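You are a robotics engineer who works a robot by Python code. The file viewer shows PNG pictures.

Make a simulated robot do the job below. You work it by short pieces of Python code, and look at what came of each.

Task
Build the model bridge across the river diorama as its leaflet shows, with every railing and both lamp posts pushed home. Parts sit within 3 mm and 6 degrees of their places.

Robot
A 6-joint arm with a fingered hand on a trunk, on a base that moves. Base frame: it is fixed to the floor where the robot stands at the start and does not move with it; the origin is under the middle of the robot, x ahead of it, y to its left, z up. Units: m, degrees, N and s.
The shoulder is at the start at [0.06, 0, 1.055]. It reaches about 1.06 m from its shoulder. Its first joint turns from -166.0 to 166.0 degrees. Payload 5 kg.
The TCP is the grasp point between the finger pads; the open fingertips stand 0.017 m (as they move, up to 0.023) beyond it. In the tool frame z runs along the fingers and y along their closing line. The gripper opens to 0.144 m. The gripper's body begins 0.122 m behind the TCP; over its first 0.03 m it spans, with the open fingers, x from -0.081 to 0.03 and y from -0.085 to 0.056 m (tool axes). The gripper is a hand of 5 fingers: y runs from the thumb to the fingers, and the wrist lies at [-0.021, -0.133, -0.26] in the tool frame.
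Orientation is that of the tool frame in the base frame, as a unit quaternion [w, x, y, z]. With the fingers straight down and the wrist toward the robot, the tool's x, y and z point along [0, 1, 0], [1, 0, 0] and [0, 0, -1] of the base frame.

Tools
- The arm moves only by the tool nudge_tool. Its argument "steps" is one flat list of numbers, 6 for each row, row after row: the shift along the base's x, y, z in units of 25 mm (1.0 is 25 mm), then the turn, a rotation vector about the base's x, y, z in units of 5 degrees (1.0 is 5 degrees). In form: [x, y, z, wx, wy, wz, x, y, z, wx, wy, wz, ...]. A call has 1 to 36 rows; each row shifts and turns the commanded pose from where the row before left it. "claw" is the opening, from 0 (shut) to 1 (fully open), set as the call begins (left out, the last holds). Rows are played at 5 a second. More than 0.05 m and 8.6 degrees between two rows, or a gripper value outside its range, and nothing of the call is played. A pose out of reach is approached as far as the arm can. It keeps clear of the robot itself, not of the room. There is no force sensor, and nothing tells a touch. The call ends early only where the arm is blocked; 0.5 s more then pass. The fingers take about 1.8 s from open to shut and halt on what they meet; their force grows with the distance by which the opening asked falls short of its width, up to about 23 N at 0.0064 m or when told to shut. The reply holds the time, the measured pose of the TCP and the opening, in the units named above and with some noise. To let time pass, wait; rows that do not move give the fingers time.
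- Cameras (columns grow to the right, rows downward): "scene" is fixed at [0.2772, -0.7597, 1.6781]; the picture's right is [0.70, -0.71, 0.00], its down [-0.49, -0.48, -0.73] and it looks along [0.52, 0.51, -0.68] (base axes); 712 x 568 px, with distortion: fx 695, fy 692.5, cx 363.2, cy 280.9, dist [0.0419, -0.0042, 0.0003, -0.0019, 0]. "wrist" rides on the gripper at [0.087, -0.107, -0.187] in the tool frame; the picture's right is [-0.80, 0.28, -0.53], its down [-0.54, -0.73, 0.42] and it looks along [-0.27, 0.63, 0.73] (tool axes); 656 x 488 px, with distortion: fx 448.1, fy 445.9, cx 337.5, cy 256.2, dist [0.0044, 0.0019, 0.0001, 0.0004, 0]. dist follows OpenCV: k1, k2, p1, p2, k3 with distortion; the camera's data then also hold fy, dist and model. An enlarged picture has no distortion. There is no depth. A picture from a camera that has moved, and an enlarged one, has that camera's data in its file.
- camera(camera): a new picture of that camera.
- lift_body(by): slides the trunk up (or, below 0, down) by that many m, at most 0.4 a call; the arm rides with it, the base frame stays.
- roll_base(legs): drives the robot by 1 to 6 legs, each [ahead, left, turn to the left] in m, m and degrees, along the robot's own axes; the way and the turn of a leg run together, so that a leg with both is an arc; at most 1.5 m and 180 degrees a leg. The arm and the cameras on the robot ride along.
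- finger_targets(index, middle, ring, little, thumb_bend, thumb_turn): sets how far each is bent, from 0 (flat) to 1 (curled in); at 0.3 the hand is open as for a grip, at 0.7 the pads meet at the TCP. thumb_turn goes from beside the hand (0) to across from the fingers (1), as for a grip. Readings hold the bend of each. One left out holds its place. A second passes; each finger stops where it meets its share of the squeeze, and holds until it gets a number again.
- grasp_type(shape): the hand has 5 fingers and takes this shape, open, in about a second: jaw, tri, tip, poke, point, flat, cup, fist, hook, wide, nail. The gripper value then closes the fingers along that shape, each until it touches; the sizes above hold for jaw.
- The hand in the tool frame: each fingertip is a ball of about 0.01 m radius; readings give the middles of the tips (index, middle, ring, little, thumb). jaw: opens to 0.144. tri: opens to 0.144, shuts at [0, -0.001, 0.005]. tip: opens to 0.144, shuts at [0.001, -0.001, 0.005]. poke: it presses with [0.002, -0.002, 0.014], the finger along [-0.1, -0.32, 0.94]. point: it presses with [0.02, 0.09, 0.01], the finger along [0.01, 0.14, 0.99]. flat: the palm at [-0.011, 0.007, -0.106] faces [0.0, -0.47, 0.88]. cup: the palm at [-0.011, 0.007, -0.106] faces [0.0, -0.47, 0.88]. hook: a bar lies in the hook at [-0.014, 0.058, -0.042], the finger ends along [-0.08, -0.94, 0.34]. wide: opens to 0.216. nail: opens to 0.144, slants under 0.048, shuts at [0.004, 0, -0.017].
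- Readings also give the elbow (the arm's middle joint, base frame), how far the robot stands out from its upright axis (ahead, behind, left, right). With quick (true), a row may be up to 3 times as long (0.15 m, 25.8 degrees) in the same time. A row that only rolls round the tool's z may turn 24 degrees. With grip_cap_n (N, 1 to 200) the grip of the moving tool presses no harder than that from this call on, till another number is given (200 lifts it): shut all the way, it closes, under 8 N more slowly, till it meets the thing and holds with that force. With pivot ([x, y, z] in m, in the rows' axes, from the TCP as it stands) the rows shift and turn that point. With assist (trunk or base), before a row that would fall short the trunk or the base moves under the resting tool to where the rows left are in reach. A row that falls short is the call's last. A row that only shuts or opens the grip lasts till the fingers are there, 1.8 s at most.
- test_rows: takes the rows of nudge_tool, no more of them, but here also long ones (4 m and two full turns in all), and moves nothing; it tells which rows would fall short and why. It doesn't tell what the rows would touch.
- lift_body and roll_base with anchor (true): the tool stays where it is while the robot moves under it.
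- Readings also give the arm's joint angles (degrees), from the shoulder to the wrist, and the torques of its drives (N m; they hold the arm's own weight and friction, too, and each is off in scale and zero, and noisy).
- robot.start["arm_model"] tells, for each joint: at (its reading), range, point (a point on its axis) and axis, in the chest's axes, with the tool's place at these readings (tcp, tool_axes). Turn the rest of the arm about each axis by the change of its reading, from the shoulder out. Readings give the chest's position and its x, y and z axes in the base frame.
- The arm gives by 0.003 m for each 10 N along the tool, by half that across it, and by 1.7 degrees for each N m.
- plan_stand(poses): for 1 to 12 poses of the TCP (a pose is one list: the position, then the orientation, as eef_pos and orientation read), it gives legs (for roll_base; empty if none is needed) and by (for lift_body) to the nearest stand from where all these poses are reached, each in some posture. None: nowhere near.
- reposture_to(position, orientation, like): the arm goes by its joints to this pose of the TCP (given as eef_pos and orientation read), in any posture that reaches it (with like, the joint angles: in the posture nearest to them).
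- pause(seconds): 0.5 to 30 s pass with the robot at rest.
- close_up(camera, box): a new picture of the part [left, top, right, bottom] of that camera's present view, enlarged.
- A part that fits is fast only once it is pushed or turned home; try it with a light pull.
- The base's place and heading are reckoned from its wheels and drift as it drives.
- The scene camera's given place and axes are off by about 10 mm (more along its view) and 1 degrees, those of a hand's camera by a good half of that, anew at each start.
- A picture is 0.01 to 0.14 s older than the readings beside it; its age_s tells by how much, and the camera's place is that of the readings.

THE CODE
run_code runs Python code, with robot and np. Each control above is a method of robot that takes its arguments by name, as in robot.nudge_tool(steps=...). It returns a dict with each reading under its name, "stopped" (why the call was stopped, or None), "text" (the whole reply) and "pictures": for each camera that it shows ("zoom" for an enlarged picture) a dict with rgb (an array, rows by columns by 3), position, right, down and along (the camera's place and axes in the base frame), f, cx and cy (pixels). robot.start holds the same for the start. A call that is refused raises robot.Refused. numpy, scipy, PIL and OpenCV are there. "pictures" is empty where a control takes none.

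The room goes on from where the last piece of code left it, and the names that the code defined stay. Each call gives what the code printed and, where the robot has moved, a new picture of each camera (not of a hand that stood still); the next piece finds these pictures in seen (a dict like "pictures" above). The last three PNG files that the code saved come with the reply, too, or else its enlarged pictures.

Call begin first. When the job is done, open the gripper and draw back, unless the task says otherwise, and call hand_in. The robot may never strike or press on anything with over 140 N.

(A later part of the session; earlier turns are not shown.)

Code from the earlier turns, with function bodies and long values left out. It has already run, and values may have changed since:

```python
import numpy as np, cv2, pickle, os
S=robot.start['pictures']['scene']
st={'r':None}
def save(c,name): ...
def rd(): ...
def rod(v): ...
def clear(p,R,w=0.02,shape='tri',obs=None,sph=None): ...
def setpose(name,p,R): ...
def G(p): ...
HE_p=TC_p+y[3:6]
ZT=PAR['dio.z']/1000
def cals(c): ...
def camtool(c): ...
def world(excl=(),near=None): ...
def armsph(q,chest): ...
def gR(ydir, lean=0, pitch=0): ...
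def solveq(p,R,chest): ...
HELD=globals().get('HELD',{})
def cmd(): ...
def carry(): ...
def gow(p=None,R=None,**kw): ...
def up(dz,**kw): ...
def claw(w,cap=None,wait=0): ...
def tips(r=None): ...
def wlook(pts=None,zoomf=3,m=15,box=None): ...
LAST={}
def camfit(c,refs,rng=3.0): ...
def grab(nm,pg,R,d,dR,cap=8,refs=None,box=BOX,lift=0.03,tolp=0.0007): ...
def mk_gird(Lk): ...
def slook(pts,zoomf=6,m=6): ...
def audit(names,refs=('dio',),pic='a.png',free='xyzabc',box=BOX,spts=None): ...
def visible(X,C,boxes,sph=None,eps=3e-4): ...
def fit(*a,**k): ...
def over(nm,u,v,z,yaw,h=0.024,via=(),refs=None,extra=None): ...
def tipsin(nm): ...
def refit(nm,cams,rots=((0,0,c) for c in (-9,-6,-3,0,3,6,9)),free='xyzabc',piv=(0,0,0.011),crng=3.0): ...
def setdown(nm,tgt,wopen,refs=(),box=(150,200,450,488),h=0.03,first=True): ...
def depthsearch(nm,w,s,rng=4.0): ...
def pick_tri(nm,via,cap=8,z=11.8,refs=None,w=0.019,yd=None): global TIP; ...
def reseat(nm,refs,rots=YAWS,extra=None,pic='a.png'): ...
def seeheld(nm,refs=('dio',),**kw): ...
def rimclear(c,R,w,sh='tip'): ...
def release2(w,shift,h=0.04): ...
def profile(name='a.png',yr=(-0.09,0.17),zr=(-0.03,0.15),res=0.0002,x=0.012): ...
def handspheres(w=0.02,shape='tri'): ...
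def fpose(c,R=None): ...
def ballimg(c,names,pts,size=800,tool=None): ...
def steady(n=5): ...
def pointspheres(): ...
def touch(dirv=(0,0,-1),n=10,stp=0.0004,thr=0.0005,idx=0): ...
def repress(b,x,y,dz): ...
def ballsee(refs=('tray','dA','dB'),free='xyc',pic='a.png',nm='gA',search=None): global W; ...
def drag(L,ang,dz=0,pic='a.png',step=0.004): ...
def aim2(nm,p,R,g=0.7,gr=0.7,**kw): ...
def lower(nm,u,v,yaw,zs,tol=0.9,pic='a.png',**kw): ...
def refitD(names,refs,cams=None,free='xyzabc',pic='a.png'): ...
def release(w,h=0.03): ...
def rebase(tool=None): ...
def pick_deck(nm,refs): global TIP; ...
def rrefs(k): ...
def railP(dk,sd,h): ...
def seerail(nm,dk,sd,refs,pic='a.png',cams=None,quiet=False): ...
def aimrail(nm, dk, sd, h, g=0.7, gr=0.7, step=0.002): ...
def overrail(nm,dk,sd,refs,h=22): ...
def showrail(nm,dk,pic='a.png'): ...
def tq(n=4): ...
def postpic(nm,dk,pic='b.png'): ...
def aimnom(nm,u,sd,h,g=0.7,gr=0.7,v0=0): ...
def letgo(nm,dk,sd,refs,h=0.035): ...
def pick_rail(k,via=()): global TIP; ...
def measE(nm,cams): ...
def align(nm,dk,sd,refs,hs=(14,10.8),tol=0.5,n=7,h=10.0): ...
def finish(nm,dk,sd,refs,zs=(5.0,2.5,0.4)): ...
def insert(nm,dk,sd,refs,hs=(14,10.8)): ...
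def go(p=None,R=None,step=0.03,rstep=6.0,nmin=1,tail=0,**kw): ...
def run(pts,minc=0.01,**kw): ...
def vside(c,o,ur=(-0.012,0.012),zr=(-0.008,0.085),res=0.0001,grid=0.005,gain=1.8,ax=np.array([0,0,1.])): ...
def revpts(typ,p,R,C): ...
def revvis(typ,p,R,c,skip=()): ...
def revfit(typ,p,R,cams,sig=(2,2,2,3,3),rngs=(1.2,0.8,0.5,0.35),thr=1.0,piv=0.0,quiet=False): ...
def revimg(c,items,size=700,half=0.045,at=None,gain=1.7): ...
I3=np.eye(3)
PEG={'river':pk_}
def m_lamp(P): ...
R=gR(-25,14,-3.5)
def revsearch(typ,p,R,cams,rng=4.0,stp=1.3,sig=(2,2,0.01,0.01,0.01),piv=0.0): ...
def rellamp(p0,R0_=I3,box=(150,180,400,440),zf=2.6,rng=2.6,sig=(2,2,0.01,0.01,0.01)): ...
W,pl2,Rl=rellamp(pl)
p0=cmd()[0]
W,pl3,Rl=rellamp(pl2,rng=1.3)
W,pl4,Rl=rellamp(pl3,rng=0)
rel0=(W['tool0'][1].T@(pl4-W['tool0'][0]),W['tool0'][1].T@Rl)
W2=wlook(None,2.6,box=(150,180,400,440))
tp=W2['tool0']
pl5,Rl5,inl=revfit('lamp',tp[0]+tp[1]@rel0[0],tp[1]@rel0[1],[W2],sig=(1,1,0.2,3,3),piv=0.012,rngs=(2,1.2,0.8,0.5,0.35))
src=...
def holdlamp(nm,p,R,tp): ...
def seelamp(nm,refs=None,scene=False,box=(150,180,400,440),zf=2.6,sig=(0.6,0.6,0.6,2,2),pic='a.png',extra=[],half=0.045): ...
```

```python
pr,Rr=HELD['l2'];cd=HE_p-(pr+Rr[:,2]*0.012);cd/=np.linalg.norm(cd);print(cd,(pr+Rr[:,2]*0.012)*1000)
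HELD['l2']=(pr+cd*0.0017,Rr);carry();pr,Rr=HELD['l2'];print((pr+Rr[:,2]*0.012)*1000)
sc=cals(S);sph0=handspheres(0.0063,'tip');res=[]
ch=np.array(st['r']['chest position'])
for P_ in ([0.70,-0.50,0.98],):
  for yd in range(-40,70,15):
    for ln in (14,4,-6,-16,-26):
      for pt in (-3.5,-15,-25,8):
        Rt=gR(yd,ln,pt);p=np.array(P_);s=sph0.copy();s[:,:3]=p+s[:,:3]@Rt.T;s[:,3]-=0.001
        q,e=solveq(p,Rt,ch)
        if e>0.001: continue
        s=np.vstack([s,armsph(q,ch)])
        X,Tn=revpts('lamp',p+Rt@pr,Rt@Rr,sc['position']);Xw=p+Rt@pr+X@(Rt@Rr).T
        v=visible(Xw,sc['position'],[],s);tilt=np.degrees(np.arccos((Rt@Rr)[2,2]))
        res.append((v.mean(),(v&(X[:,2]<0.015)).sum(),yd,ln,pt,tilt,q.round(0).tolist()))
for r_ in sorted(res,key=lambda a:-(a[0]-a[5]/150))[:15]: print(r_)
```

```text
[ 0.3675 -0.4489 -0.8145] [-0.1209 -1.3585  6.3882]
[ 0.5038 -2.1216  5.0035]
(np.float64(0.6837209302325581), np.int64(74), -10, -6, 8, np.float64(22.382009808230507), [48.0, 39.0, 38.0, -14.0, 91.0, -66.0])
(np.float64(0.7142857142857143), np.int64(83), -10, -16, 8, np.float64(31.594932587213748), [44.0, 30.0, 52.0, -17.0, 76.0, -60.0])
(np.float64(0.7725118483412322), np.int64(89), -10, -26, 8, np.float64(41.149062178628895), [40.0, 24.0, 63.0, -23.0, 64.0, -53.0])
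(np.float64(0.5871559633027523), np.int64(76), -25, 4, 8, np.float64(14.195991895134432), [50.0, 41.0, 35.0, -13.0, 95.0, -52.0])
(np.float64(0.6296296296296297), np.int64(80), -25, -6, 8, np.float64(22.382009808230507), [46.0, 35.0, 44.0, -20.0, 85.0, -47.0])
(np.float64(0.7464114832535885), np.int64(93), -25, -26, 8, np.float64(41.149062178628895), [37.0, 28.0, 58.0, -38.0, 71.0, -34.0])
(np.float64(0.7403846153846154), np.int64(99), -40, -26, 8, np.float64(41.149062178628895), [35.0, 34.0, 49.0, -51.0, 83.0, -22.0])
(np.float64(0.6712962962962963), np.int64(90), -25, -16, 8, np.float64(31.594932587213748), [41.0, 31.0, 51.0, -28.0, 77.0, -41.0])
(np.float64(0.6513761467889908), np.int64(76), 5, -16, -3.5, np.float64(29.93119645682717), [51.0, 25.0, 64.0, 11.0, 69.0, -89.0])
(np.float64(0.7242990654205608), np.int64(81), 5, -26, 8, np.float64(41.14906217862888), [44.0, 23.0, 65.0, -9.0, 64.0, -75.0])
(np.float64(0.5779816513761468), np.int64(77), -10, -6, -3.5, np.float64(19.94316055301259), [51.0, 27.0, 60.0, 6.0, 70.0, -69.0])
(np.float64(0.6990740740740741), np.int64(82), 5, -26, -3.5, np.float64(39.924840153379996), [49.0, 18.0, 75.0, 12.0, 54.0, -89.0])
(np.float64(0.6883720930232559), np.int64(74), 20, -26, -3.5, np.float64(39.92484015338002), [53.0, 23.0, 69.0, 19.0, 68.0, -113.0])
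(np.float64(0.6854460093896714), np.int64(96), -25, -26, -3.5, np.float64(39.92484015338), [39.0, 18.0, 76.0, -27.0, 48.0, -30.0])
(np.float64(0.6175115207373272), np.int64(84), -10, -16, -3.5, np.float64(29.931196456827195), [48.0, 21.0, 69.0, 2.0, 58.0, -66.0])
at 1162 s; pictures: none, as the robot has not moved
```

```python
p0,R0c=cmd()
run([(np.array([p0[0],p0[1],0.965]),R0c),(np.array([0.70,-0.505,0.965]),gR(-25,-4,4))],0.01,step=0.015,rstep=3)
cams=seelamp('l2',refs=['dio','dA','r1','r4'],scene=True,box=(40,150,400,480),sig=(1,1,1,2,2),extra=[('peg',PEG['river'],I3)],half=0.07)
pr,Rr=HELD['l2'];print((pr+Rr[:,2]*0.012)*1000)
```

```text
[ 0.811 -0.492  0.965] [47, 49, 28, 3, 82, -42] e0.0 js4 part-tray:37.2 tray:38.9 dio:43.7
[ 0.7   -0.505  0.965] [47, 31, 53, -11, 75, -46] e0.0 js4 r1:31.1 part-r1:35.6 dA:57.4
cam n714 med0.06 inl0.80 lamp [ 698.07 -507.23  948.7 ] axis [11.15 14.04] inl [(94, 131), (121, 155)] sd [0.05 0.04 0.08 0.12 0.13]
  slip at grip [-0.47  0.65  1.18] tilt [-1.79  0.1  -0.44] tool-cmd [2.29 0.26 1.15] read-cmd [-0.35 -0.92  2.07] w 0.0079 [[1.8, 11.8, 5.6], [0.0, -17.0, 3.9]]
[ 0.0294 -1.4722  6.1811]
at 1166 s; pictures: scene, wrist, a.png
```

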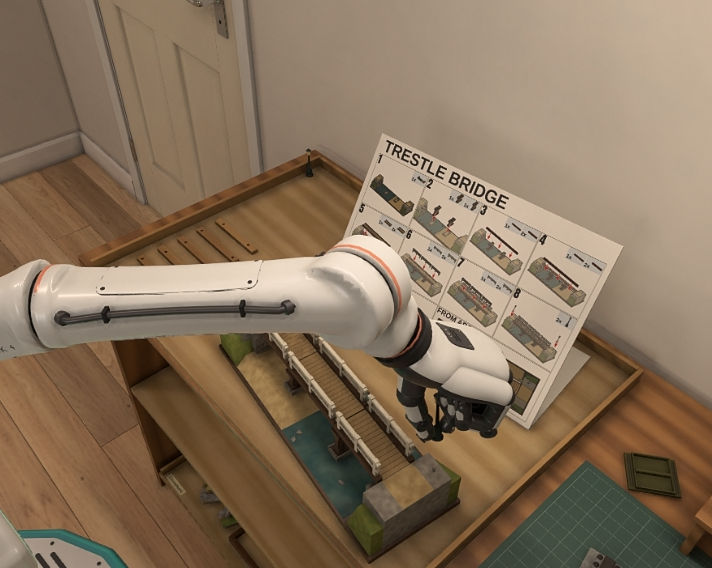

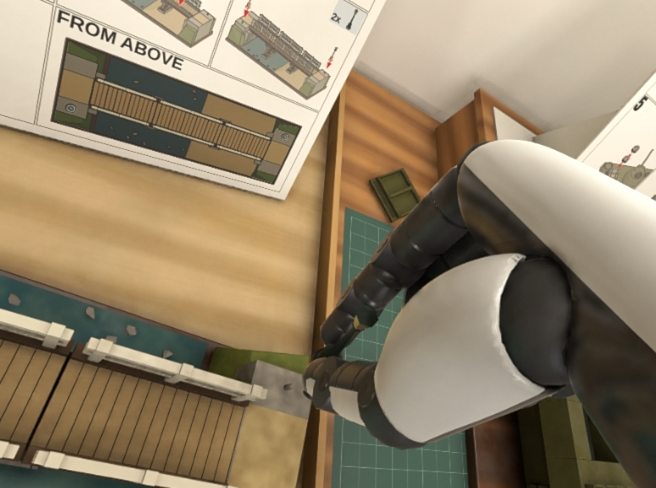

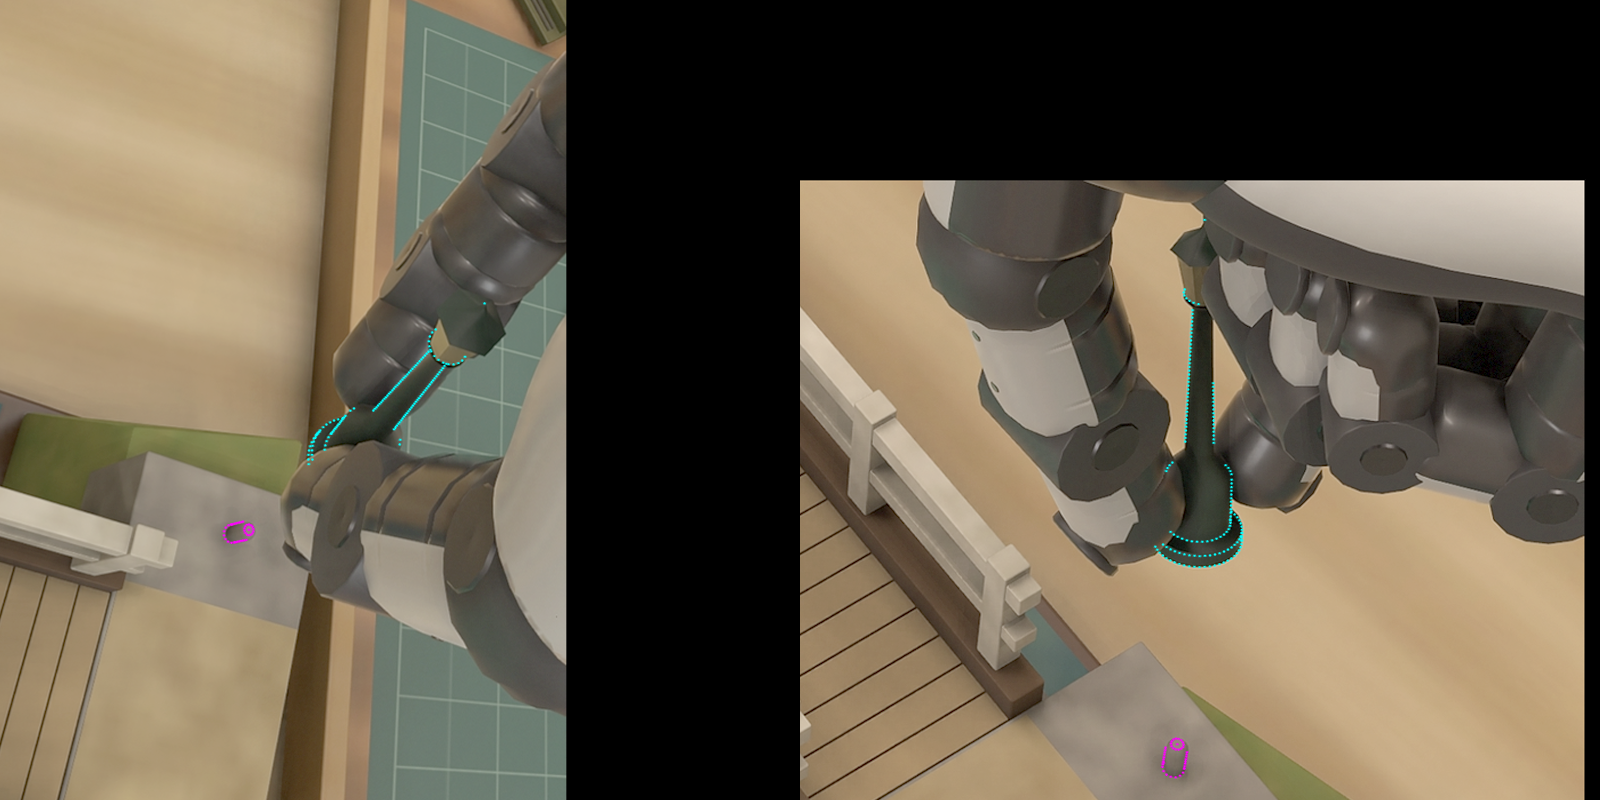

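```python
pp,_,inl=revfit('peg',PEG['river'],I3,cams,sig=(1,1,0.3,0.01,0.01));print(PEG['river']*1000)
src='''
def uprightR(nm,Rt):
    a=Rt@HELD[nm][1][:,2];v=np.cross(a,[0,0,1.]);n=np.linalg.norm(v)
    return (rod(v/n*np.arcsin(n)) if n>1e-9 else np.eye(3))@Rt
def lamptool(nm,p,Rt):
    Rt=uprightR(nm,Rt);return np.array(p)-Rt@HELD[nm][0],Rt
def lampaim(nm,p,gain=1.0,gz=None,gr=1.0,**kw):
    pp,RR=LAST['part'];tp=LAST['tool'];pc,Rc=cmd();v=np.cross(RR[:,2],[0,0,1.])*gr;dR=rod(v)
    e=np.array(p)-pp;e=e*[gain,gain,gain if gz is None else gz]
    return gow(pc+e+(dR@(tp[0]-pp)-(tp[0]-pp)),dR@Rc,**kw)
'''
open('lib20.py','a').write(src);exec(src)
for yd in (-30,-20,-10,0):
    p_,R_=lamptool('l2',PEG['river'],gR(yd,14,-3.5))
    print(yd,{k:v for k,v in clear(p_,R_,0.0079,'tip',world(['l2'],p_)).items() if v<0.03},{k:v for k,v in clear(p_,R_,0.03,'tip',world(['l2'],p_)).items() if v<0.03},solveq(p_,R_,ch)[0].round(0))
```

```text
peg [ 690.99 -514.45  889.8 ] axis [-0. -0.] inl [(35, 39), (36, 39)] sd [0.05 0.06 0.16 0.01 0.01]
[ 691.142  -514.1703  889.4977]
-30 {'dio': 0.0032, 'gC': 0.0181, 'dA': 0.0126, 'r1': 0.0135} {'dio': 0.0034, 'gC': 0.0147, 'gF': 0.0294, 'dA': 0.0097, 'r1': 0.0111, 'r4': 0.0236} [ 55.  31.  65.  12.  66. -49.]
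-20 {'dio': 0.0034, 'gC': 0.0197, 'dA': 0.0147, 'r1': 0.0161} {'dio': 0.0034, 'gC': 0.0178, 'dA': 0.0136, 'r1': 0.0153, 'r4': 0.0278} [ 56.  37.  56.  12.  77. -61.]
-10 {'dio': 0.0034, 'gC': 0.0215, 'dA': 0.0169, 'r1': 0.0183} {'dio': 0.0034, 'gC': 0.0212, 'dA': 0.0175, 'r1': 0.0194} [ 57.  43.  46.  10.  89. -72.]
0 {'dio': 0.0033, 'gC': 0.0235, 'dA': 0.019, 'r1': 0.0206} {'dio': 0.0034, 'gC': 0.0247, 'dA': 0.0214, 'r1': 0.0233} [ 57.  54.  28.   5. 105. -83.]
at 1166 s; pictures: none, as the robot has not moved
```

```python
PEG['river']=np.array([0.69105,-0.51435,0.8896]);P=PEG['river']
d=LAST['tool'][0]-cmd()[0]
p_,R_=lamptool('l2',P+[0,0,0.035],gR(-22,14,-3.5))
run([(p_-d,R_)],0.008,step=0.01,rstep=3)
RR_=['dio','dA','r1','r4'];BX=(40,150,400,480)
cams=seelamp('l2',refs=RR_,box=BX,sig=(0.3,0.3,0.3,2,2),extra=[('peg',P,I3)],pic=None);print('err',((LAST['part'][0]-P)*1000).round(2))
lampaim('l2',P+[0,0,0.016],step=0.005)
cams=seelamp('l2',refs=RR_,box=BX,sig=(0.3,0.3,0.3,2,2),extra=[('peg',P,I3)],scene=True);print('err',((LAST['part'][0]-P)*1000).round(2))
pr,Rr=HELD['l2'];print((pr+Rr[:,2]*0.012)*1000)
```

```text
[ 0.689 -0.517  0.941] [56, 36, 53, 10, 80, -58] e0.0 js2 r1:20.1 part-r1:29.7 part-dio:34.0
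cam n805 med0.06 inl0.88 lamp [ 691.03 -515.1   923.95] axis [0.17 0.03] inl [(110, 129)] sd [0.15 0.12 0.27 0.21 0.25]
  slip at grip [0.28 0.18 0.03] tilt [-0.01 -0.04 -0.  ] tool-cmd [ 2.06 -0.66  0.46] read-cmd [-0.95 -1.69  0.69] w 0.0063 [[1.8, 11.8, 5.6], [0.3, -15.8, 3.9]]
err [-0.02 -0.75 34.35]
cam n788 med0.06 inl0.87 lamp [ 691.31 -513.57  904.97] axis [0.02 0.15] inl [(117, 125), (0, 0)] sd [0.15 0.13 0.27 0.22 0.24]
  slip at grip [-0.01  0.08 -0.04] tilt [-0.15 -0.02 -0.04] tool-cmd [ 2.27  0.21 -0.21] read-cmd [-0.31 -0.19 -0.38] w 0.0063 [[1.8, 11.8, 5.6], [0.3, -15.8, 3.9]]
err [ 0.26  0.78 15.37]
[ 0.2997 -1.2124  6.1698]
at 1171 s; pictures: scene, wrist, a.png
```

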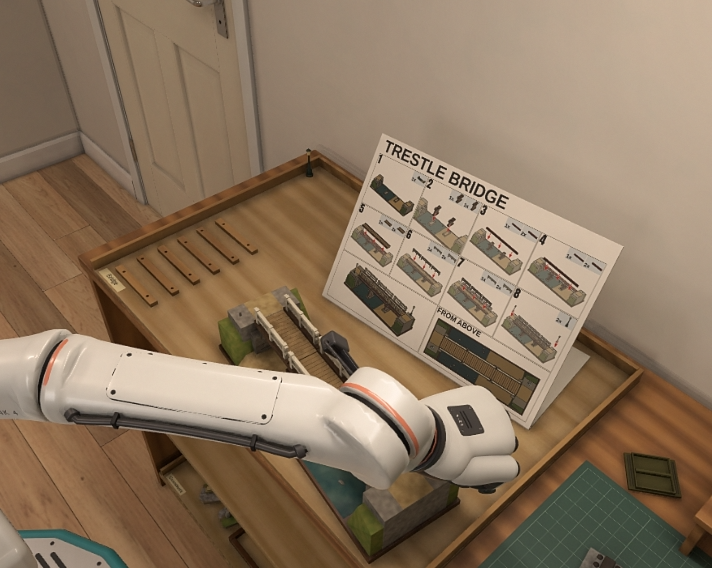

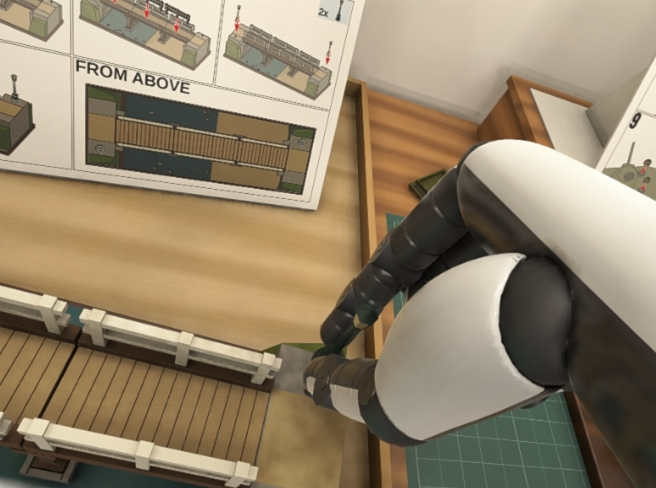

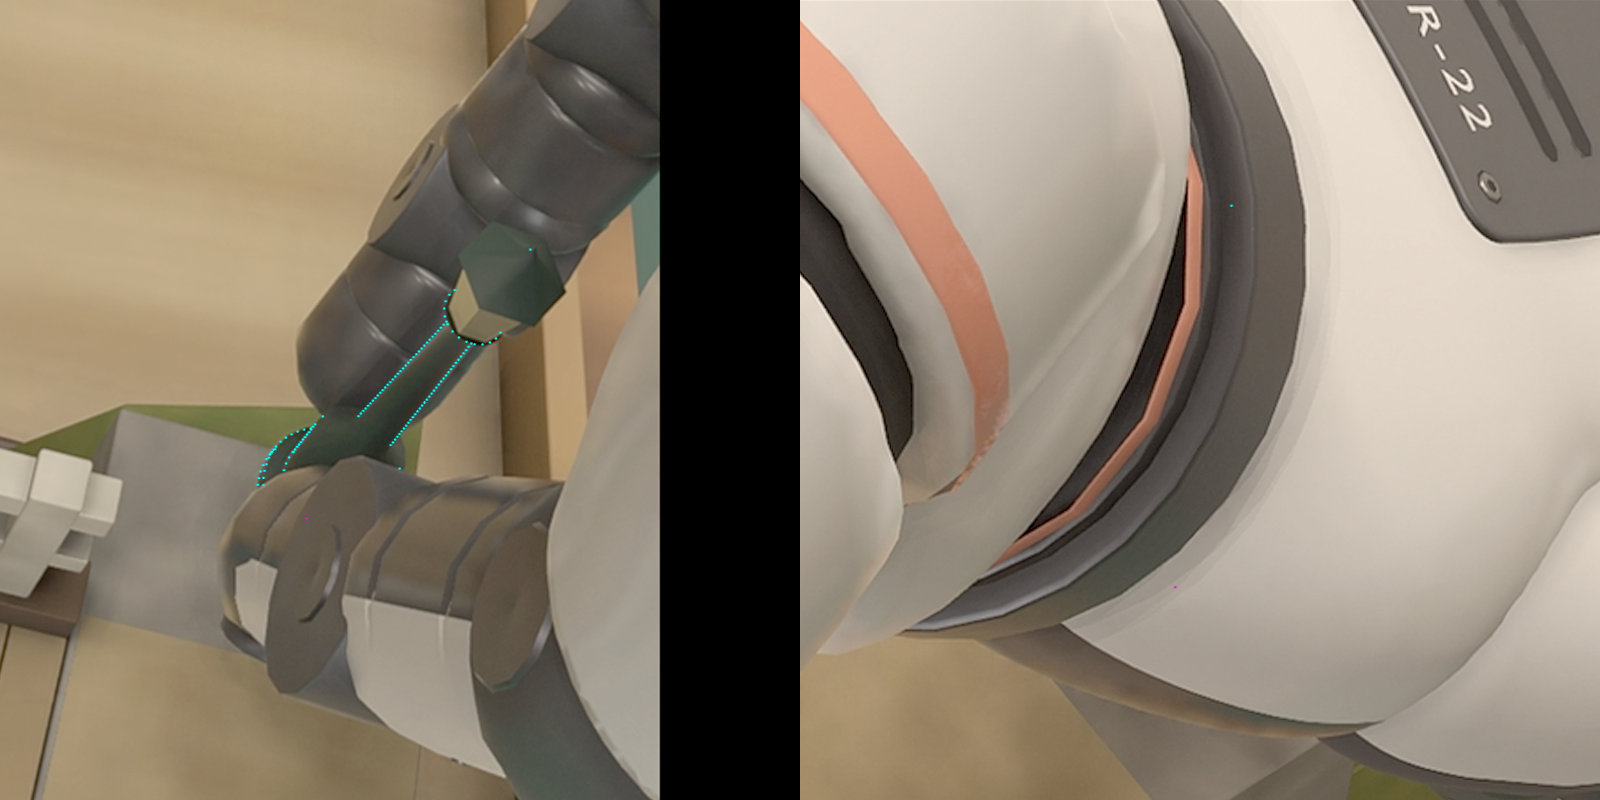

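```python
def lstep(z,gain=0.5,nm='l2',pic='a.png',**kw):
    lampaim(nm,P+[0,0,z/1000],gain=gain,gz=1.0,gr=0.5,step=0.002)
    seelamp(nm,refs=RR_,box=BX,sig=(0.3,0.3,0.3,2,2),extra=[('peg',P,I3)],pic=pic,**kw);e=(LAST['part'][0]-P)*1000;print('ERR',e.round(2),'tq',tq(2).round(2));return e
e=lstep(11.5);e=lstep(9.0)
```

```text
cam n791 med0.06 inl0.87 lamp [ 690.84 -514.68  901.5 ] axis [ 0.53 -0.1 ] inl [(116, 137)] sd [0.15 0.12 0.27 0.21 0.25]
  slip at grip [ 0.12  0.14 -0.02] tilt [0.56 0.02 0.14] tool-cmd [ 1.86 -0.6   0.14] read-cmd [-1.54 -2.97  0.31] w 0.0069 [[1.9, 13.2, 5.7], [0.5, -15.9, 4.1]]
ERR [-0.21 -0.33 11.9 ] tq [ -2.35 -34.79   2.2  -13.92   2.28  -0.54   0.08]
cam n795 med0.05 inl0.87 lamp [ 691.14 -514.07  898.73] axis [-0.17 -0.11] inl [(121, 133)] sd [0.15 0.12 0.27 0.2  0.24]
  slip at grip [ 0.01  0.07 -0.03] tilt [-0.08  0.03 -0.02] tool-cmd [ 1.88 -0.15  0.24] read-cmd [-1.28 -1.54  0.27] w 0.0069 [[1.9, 13.2, 5.7], [0.5, -15.9, 4.1]]
ERR [0.09 0.28 9.13] tq [ -2.45 -34.79   2.18 -13.46   2.34  -0.44   0.07]
at 1175 s; pictures: scene, wrist, a.png
```

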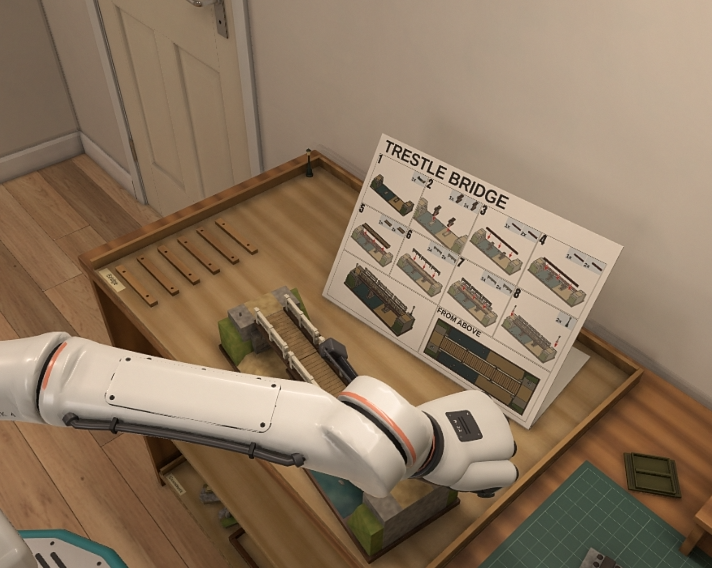

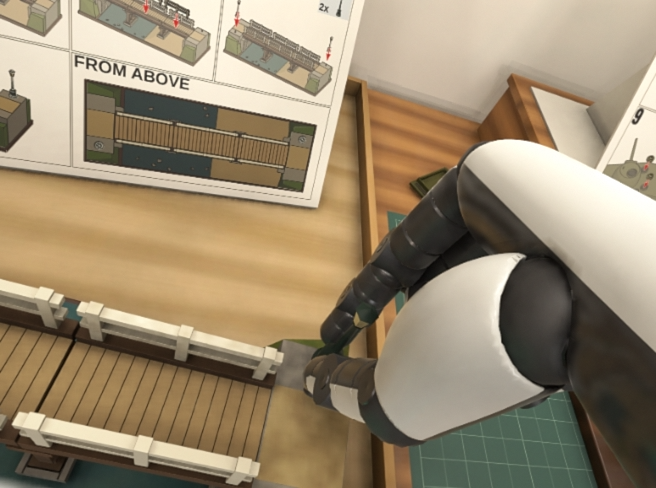

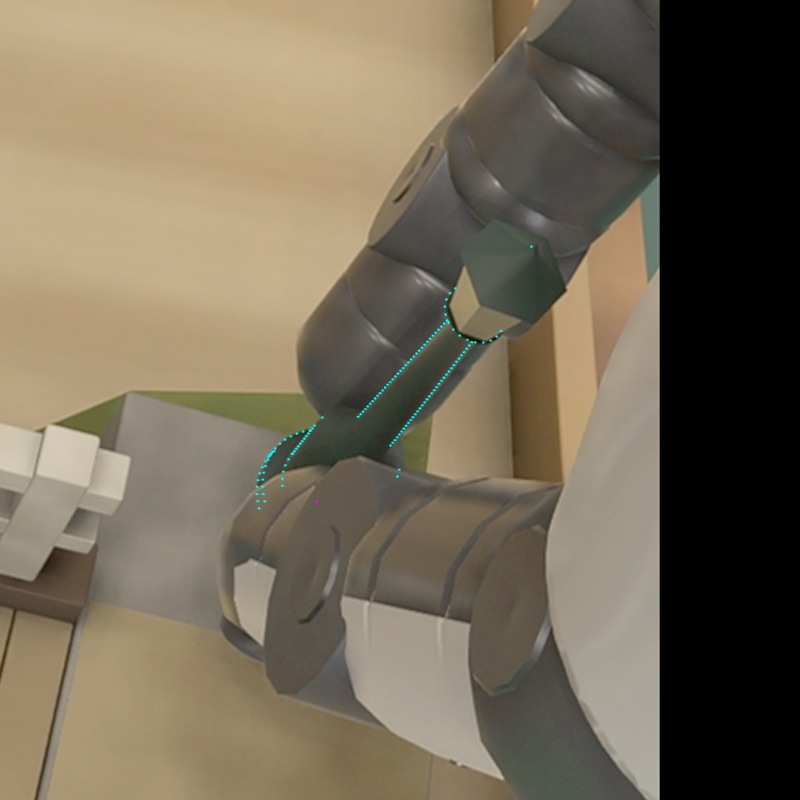

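```python
for z in (6.5,4.0,1.5):
    e=lstep(z,gain=0.3)
    if abs(e[2]-z)>1.3 or np.degrees(np.arccos(LAST['part'][1][2,2]))>2.5: print('check');break
```

```text
cam n787 med0.05 inl0.87 lamp [ 691.38 -514.6   896.13] axis [-0.24 -0.13] inl [(119, 132)] sd [0.15 0.12 0.27 0.21 0.23]
  slip at grip [-0.01  0.05 -0.02] tilt [-0.07 -0.   -0.02] tool-cmd [ 2.06 -0.59  0.24] read-cmd [-0.71 -2.22  0.57] w 0.0069 [[1.9, 13.2, 5.7], [0.5, -15.9, 4.1]]
ERR [ 0.33 -0.25  6.53] tq [ -2.7  -34.88   2.19 -13.37   2.31  -0.38  -0.01]
cam n787 med0.06 inl0.87 lamp [ 691.35 -514.46  893.73] axis [ 0.55 -0.32] inl [(86, 130)] sd [0.14 0.13 0.27 0.21 0.25]
  slip at grip [ 0.01 -0.    0.02] tilt [0.49 0.33 0.12] tool-cmd [ 2.3  -0.57  0.41] read-cmd [-0.37 -1.46  0.59] w 0.0072 [[0.8, 12.6, 6.2], [0.5, -15.9, 4.1]]
ERR [ 0.3  -0.11  4.13] tq [ -2.38 -34.78   2.11 -14.33   2.42  -0.6    0.04]
cam n802 med0.07 inl0.87 lamp [ 690.89 -514.15  891.08] axis [0.54 0.09] inl [(119, 133)] sd [0.15 0.12 0.27 0.21 0.23]
  slip at grip [ 0.01  0.08 -0.03] tilt [-0.1  -0.42 -0.03] tool-cmd [ 1.93 -0.23  0.35] read-cmd [-1.   -1.75  0.61] w 0.007 [[1.7, 12.5, 5.7], [0.5, -15.9, 4.1]]
ERR [-0.16  0.2   1.48] tq [ -2.6  -34.62   2.04 -13.49   2.3   -0.46   0.  ]
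at 1182 s; pictures: scene, wrist, a.png
```

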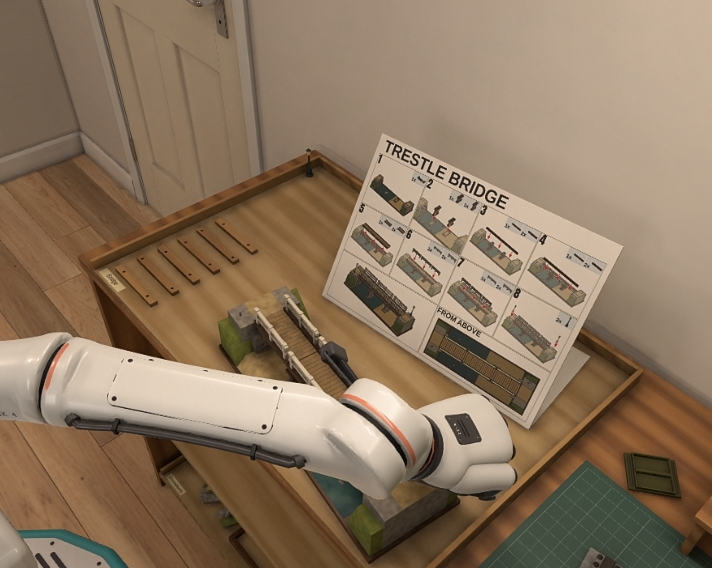

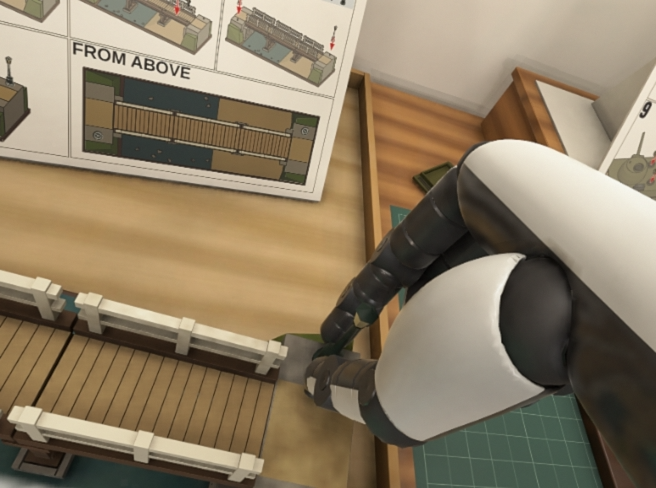

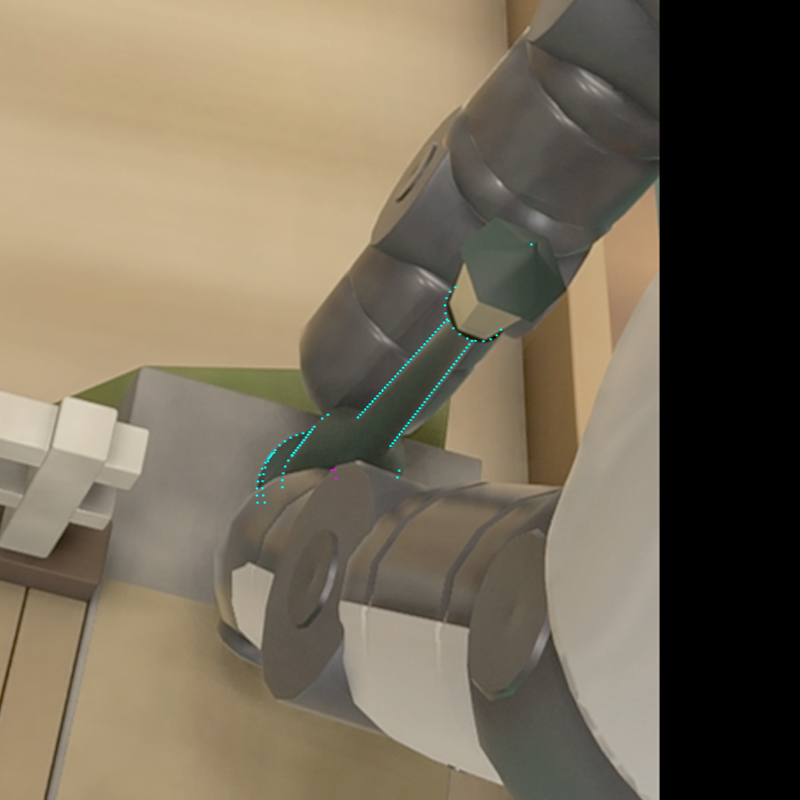

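```python
def lpush(dz,nm='l2',pic='a.png'):
    up(dz/1000,step=0.001);seelamp(nm,refs=RR_,box=BX,sig=(0.3,0.3,0.5,2,2),pic=pic);e=(LAST['part'][0]-P)*1000;print('ERR',e.round(2),'tool z',round((LAST['tool'][0][2]-P[2])*1000,2),'tq',tq(4).round(2));return e
for dz in (-1.2,-1.0,-1.0): lpush(dz)
```

```text
cam n802 med0.06 inl0.87 lamp [ 690.92 -514.55  889.99] axis [ 0.2  -0.27] inl [(122, 135)] sd [0.17 0.14 0.38 0.2  0.21]
  slip at grip [-0.15  0.03 -0.14] tilt [-0.21  0.48 -0.04] tool-cmd [ 1.94 -0.53  0.35] read-cmd [-1.09 -2.35  0.63] w 0.0069 [[1.7, 12.5, 5.7], [-0.4, -15.9, 3.7]]
ERR [-0.13 -0.2   0.39] tool z 18.12 tq [ -2.18 -33.96   2.02 -13.37   2.02  -0.56   0.02]
cam n800 med0.06 inl0.86 lamp [ 691.31 -514.44  889.55] axis [-0.03  0.02] inl [(119, 136)] sd [0.17 0.14 0.38 0.21 0.22]
  slip at grip [0.23 0.04 0.14] tilt [-0.27 -0.21 -0.07] tool-cmd [ 2.13 -0.58  1.  ] read-cmd [-0.6  -2.71  1.  ] w 0.0079 [[2.5, 12.5, 6.1], [1.0, -15.9, 3.6]]
ERR [ 0.26 -0.09 -0.05] tool z 17.77 tq [ -1.56 -32.99   2.05 -13.04   1.59  -1.04  -0.1 ]
cam n798 med0.06 inl0.87 lamp [ 691.33 -514.48  889.4 ] axis [-0.01  0.01] inl [(116, 136)] sd [0.17 0.14 0.38 0.22 0.23]
  slip at grip [ 0.07  0.07 -0.03] tilt [0.04 0.02 0.01] tool-cmd [ 2.07 -0.64  1.8 ] read-cmd [-0.73 -2.28  1.91] w 0.0083 [[1.4, 11.6, 6.6], [1.0, -15.9, 3.6]]
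ERR [ 0.28 -0.13 -0.2 ] tool z 17.57 tq [ -1.62 -32.42   2.15 -12.75   1.48  -1.12  -0.12]
at 1191 s; pictures: scene, wrist, a.png
```

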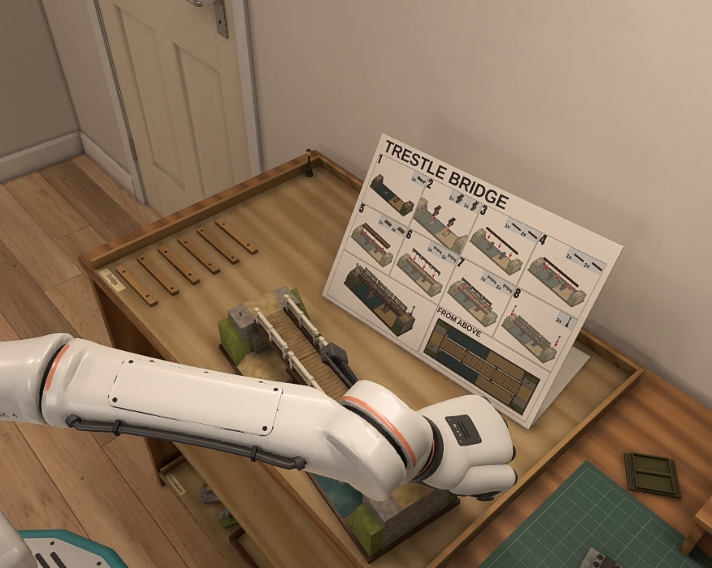

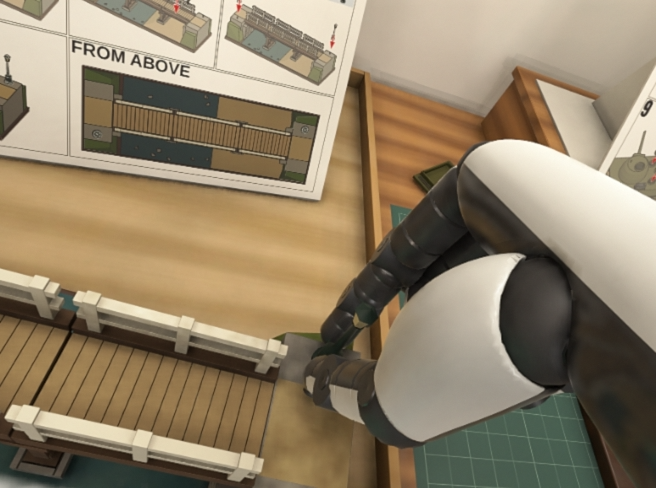

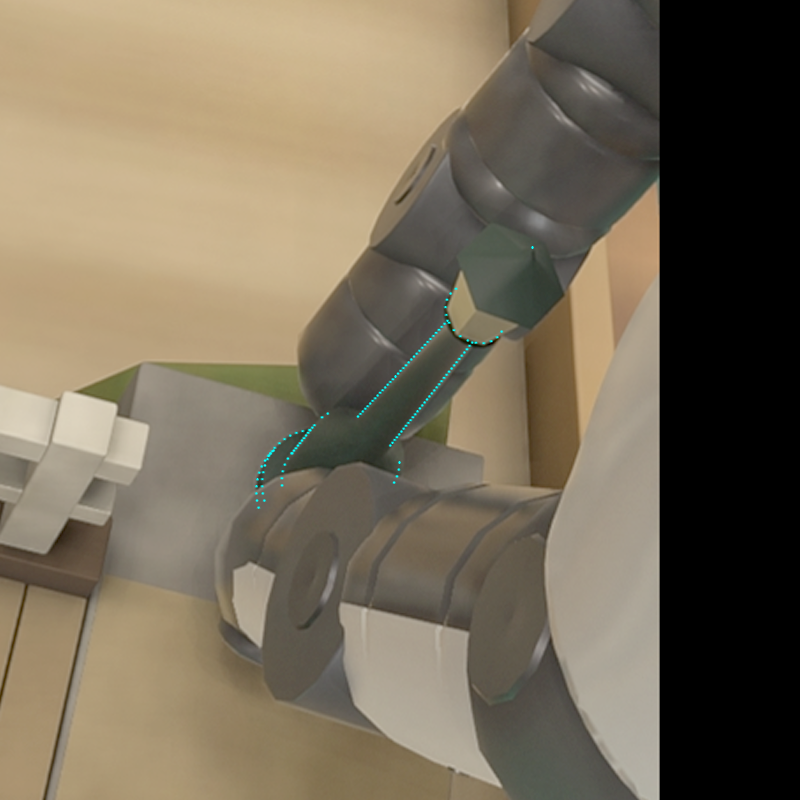

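```python
for dz in (2.0,1.2,1.2): lpush(dz)
```

```text
cam n798 med0.06 inl0.87 lamp [ 691.35 -514.49  889.54] axis [-0.08  0.04] inl [(117, 136)] sd [0.17 0.14 0.38 0.22 0.23]
  slip at grip [ 0.01 -0.02  0.07] tilt [-0.1   0.   -0.02] tool-cmd [ 2.08 -0.67  0.  ] read-cmd [-0.74 -2.3   0.13] w 0.0083 [[1.4, 11.6, 6.6], [1.0, -15.9, 3.6]]
ERR [ 0.3  -0.14 -0.06] tool z 17.77 tq [ -1.41 -33.74   2.24 -13.36   1.7   -1.11  -0.06]
cam n801 med0.06 inl0.87 lamp [ 691.14 -514.27  890.09] axis [-0.13 -0.01] inl [(119, 136)] sd [0.17 0.14 0.38 0.2  0.21]
  slip at grip [-0.15 -0.09  0.04] tilt [-0.07  0.03 -0.02] tool-cmd [ 1.99 -0.37 -0.57] read-cmd [-1.23 -1.83 -0.4 ] w 0.0077 [[1.4, 13.0, 6.1], [-0.3, -16.3, 3.9]]
ERR [0.09 0.08 0.49] tool z 18.39 tq [ -1.55 -35.19   2.29 -14.16   2.07  -0.89  -0.01]
cam n794 med0.05 inl0.86 lamp [ 691.42 -514.39  890.51] axis [-0.56  0.23] inl [(99, 131)] sd [0.19 0.16 0.42 0.29 0.36]
  slip at grip [ 0.   -0.13  0.22] tilt [-0.5  -0.05 -0.12] tool-cmd [ 2.29 -0.55 -1.15] read-cmd [-0.11 -1.82 -1.21] w 0.0064 [[1.2, 11.2, 6.3], [-0.3, -16.3, 3.9]]
ERR [ 0.37 -0.04  0.91] tool z 19.02 tq [ -1.83 -37.06   2.28 -14.72   2.74  -0.81   0.12]
at 1200 s; pictures: scene, wrist, a.png
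```

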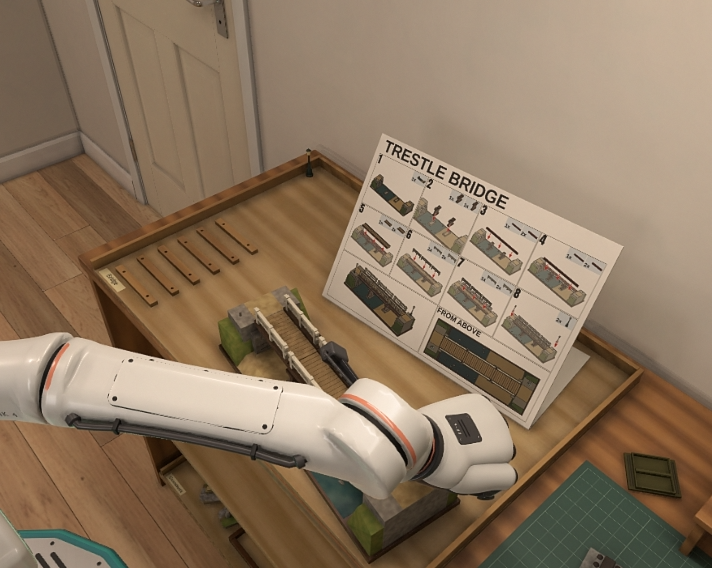

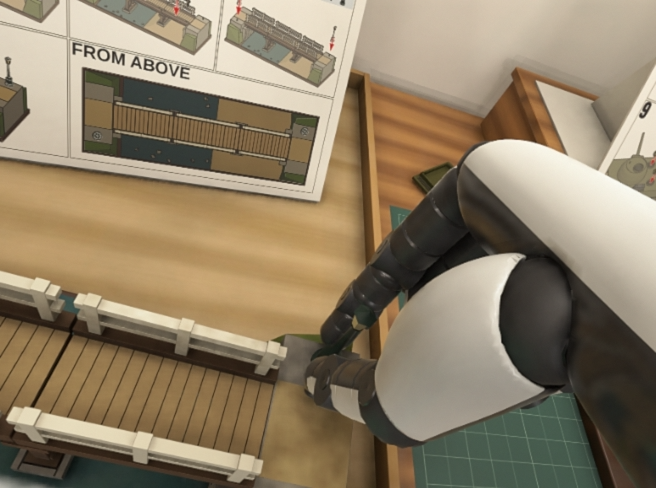

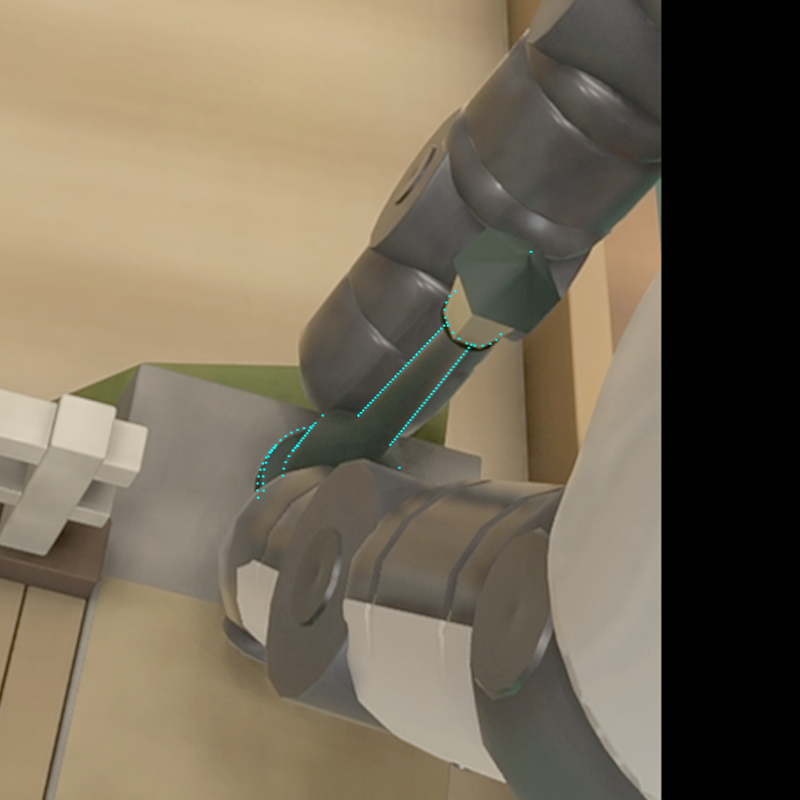

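```python
for dz in (1.0,1.0): lpush(dz)
```

```text
cam n791 med0.05 inl0.86 lamp [ 691.6  -514.43  890.92] axis [-0.99  0.43] inl [(103, 126)] sd [0.2  0.16 0.43 0.29 0.36]
  slip at grip [-0.12 -0.1   0.05] tilt [-0.46 -0.01 -0.11] tool-cmd [ 2.51 -0.49 -1.67] read-cmd [ 0.12 -1.71 -1.71] w 0.0053 [[1.2, 11.2, 6.3], [-0.3, -16.3, 3.9]]
ERR [ 0.55 -0.08  1.32] tool z 19.5 tq [ -2.28 -37.44   1.9  -15.23   3.14  -0.67   0.19]
cam n799 med0.06 inl0.85 lamp [ 690.97 -514.15  891.13] axis [-0.49  0.25] inl [(106, 132)] sd [0.18 0.15 0.4  0.23 0.29]
  slip at grip [ 0.01 -0.09  0.15] tilt [ 0.53 -0.09  0.13] tool-cmd [ 2.05 -0.33 -2.31] read-cmd [-0.69 -2.63 -1.61] w 0.005 [[1.2, 11.2, 6.3], [1.0, -15.8, 3.8]]
ERR [-0.08  0.2   1.53] tool z 19.85 tq [ -2.62 -38.28   1.96 -15.36   3.28  -0.31   0.25]
at 1206 s; pictures: scene, wrist, a.png
```

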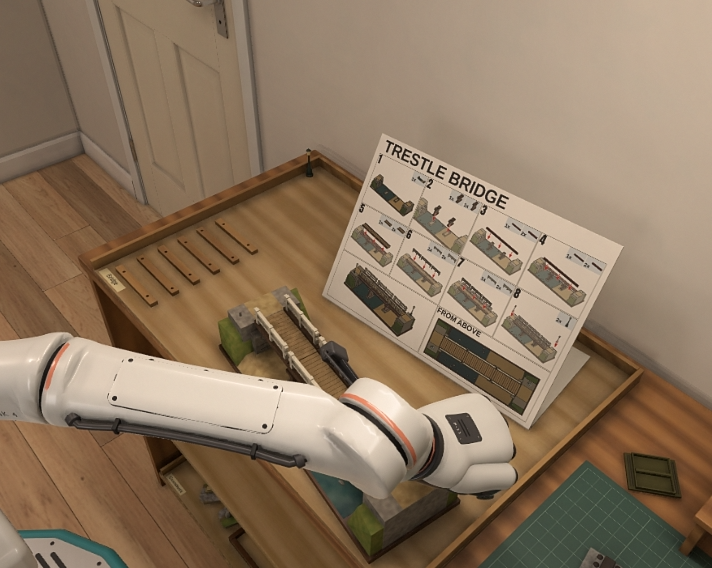

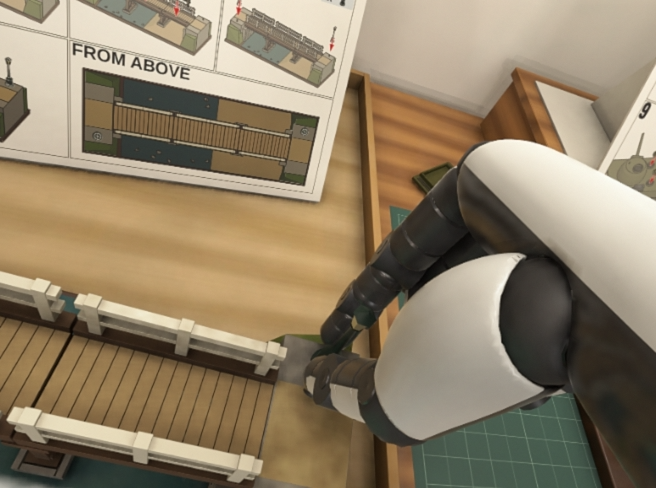

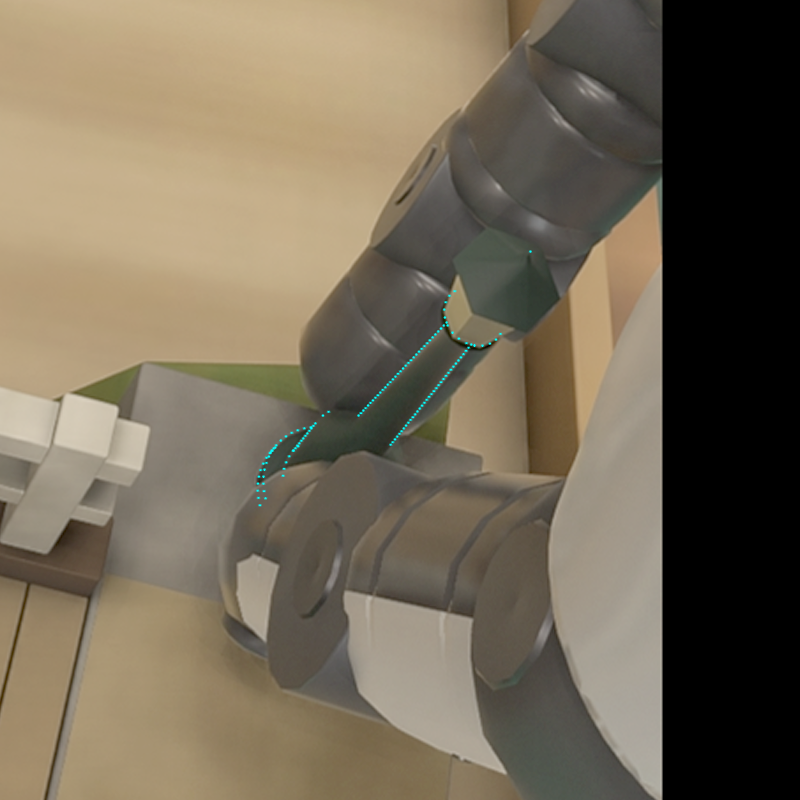

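```python
def onpeg(cams,P,z0=(0,0.0008,0.0016)):
    for z in z0: revfit('lamp',P+[0,0,z],I3,cams,sig=(0.1,0.1,2,1,1),rngs=(0.8,0.5,0.35))
Wp=LAST['cams'][0];onpeg([Wp],P+[0.0002,-0.0001,0])
up(-0.003,step=0.001);seelamp('l2',refs=RR_,box=BX,sig=(0.5,0.5,1.5,2,2),pic=None);print(tq(4).round(2),round((LAST['tool'][0][2]-P[2])*1000,2))
Wq=LAST['cams'][0];onpeg([Wq],P+[0.0002,-0.0001,0])
save(np.hstack([revimg(c_,[('lamp',P,I3)],800,0.035,at=P+[0,0,0.02]) for c_ in (Wp,Wq)]),'a.png')
```

```text
lamp [ 691.25 -514.45  889.48] axis [ 0.02 -0.07] inl [(112, 129)] sd [0.08 0.08 0.44 0.24 0.25]
lamp [ 691.25 -514.45  889.59] axis [-0.03 -0.01] inl [(112, 129)] sd [0.08 0.08 0.44 0.24 0.25]
lamp [ 691.25 -514.44  889.62] axis [-0.04 -0.02] inl [(112, 128)] sd [0.08 0.08 0.46 0.24 0.26]
cam n804 med0.07 inl0.84 lamp [ 690.83 -514.09  890.8 ] axis [-0.68  0.56] inl [(112, 129)] sd [0.32 0.27 0.77 0.22 0.24]
  slip at grip [-0.02 -0.02  0.07] tilt [-0.19 -0.23 -0.05] tool-cmd [ 1.88 -0.21  0.43] read-cmd [-0.8  -2.45  1.14] w 0.0039 [[2.2, 13.5, 7.4], [-0.3, -15.7, 5.1]]
[ -2.34 -34.3    2.42 -13.42   2.32  -0.46   0.04] 19.6
lamp [ 691.25 -514.45  889.55] axis [ 0.01 -0.05] inl [(113, 128)] sd [0.08 0.07 0.39 0.22 0.23]
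lamp [ 691.24 -514.45  889.62] axis [-0.02 -0.02] inl [(112, 128)] sd [0.08 0.08 0.4  0.22 0.24]
lamp [ 691.24 -514.45  889.69] axis [-0.05 -0.01] inl [(112, 128)] sd [0.08 0.08 0.42 0.23 0.24]
at 1209 s; pictures: scene, wrist, a.png
```

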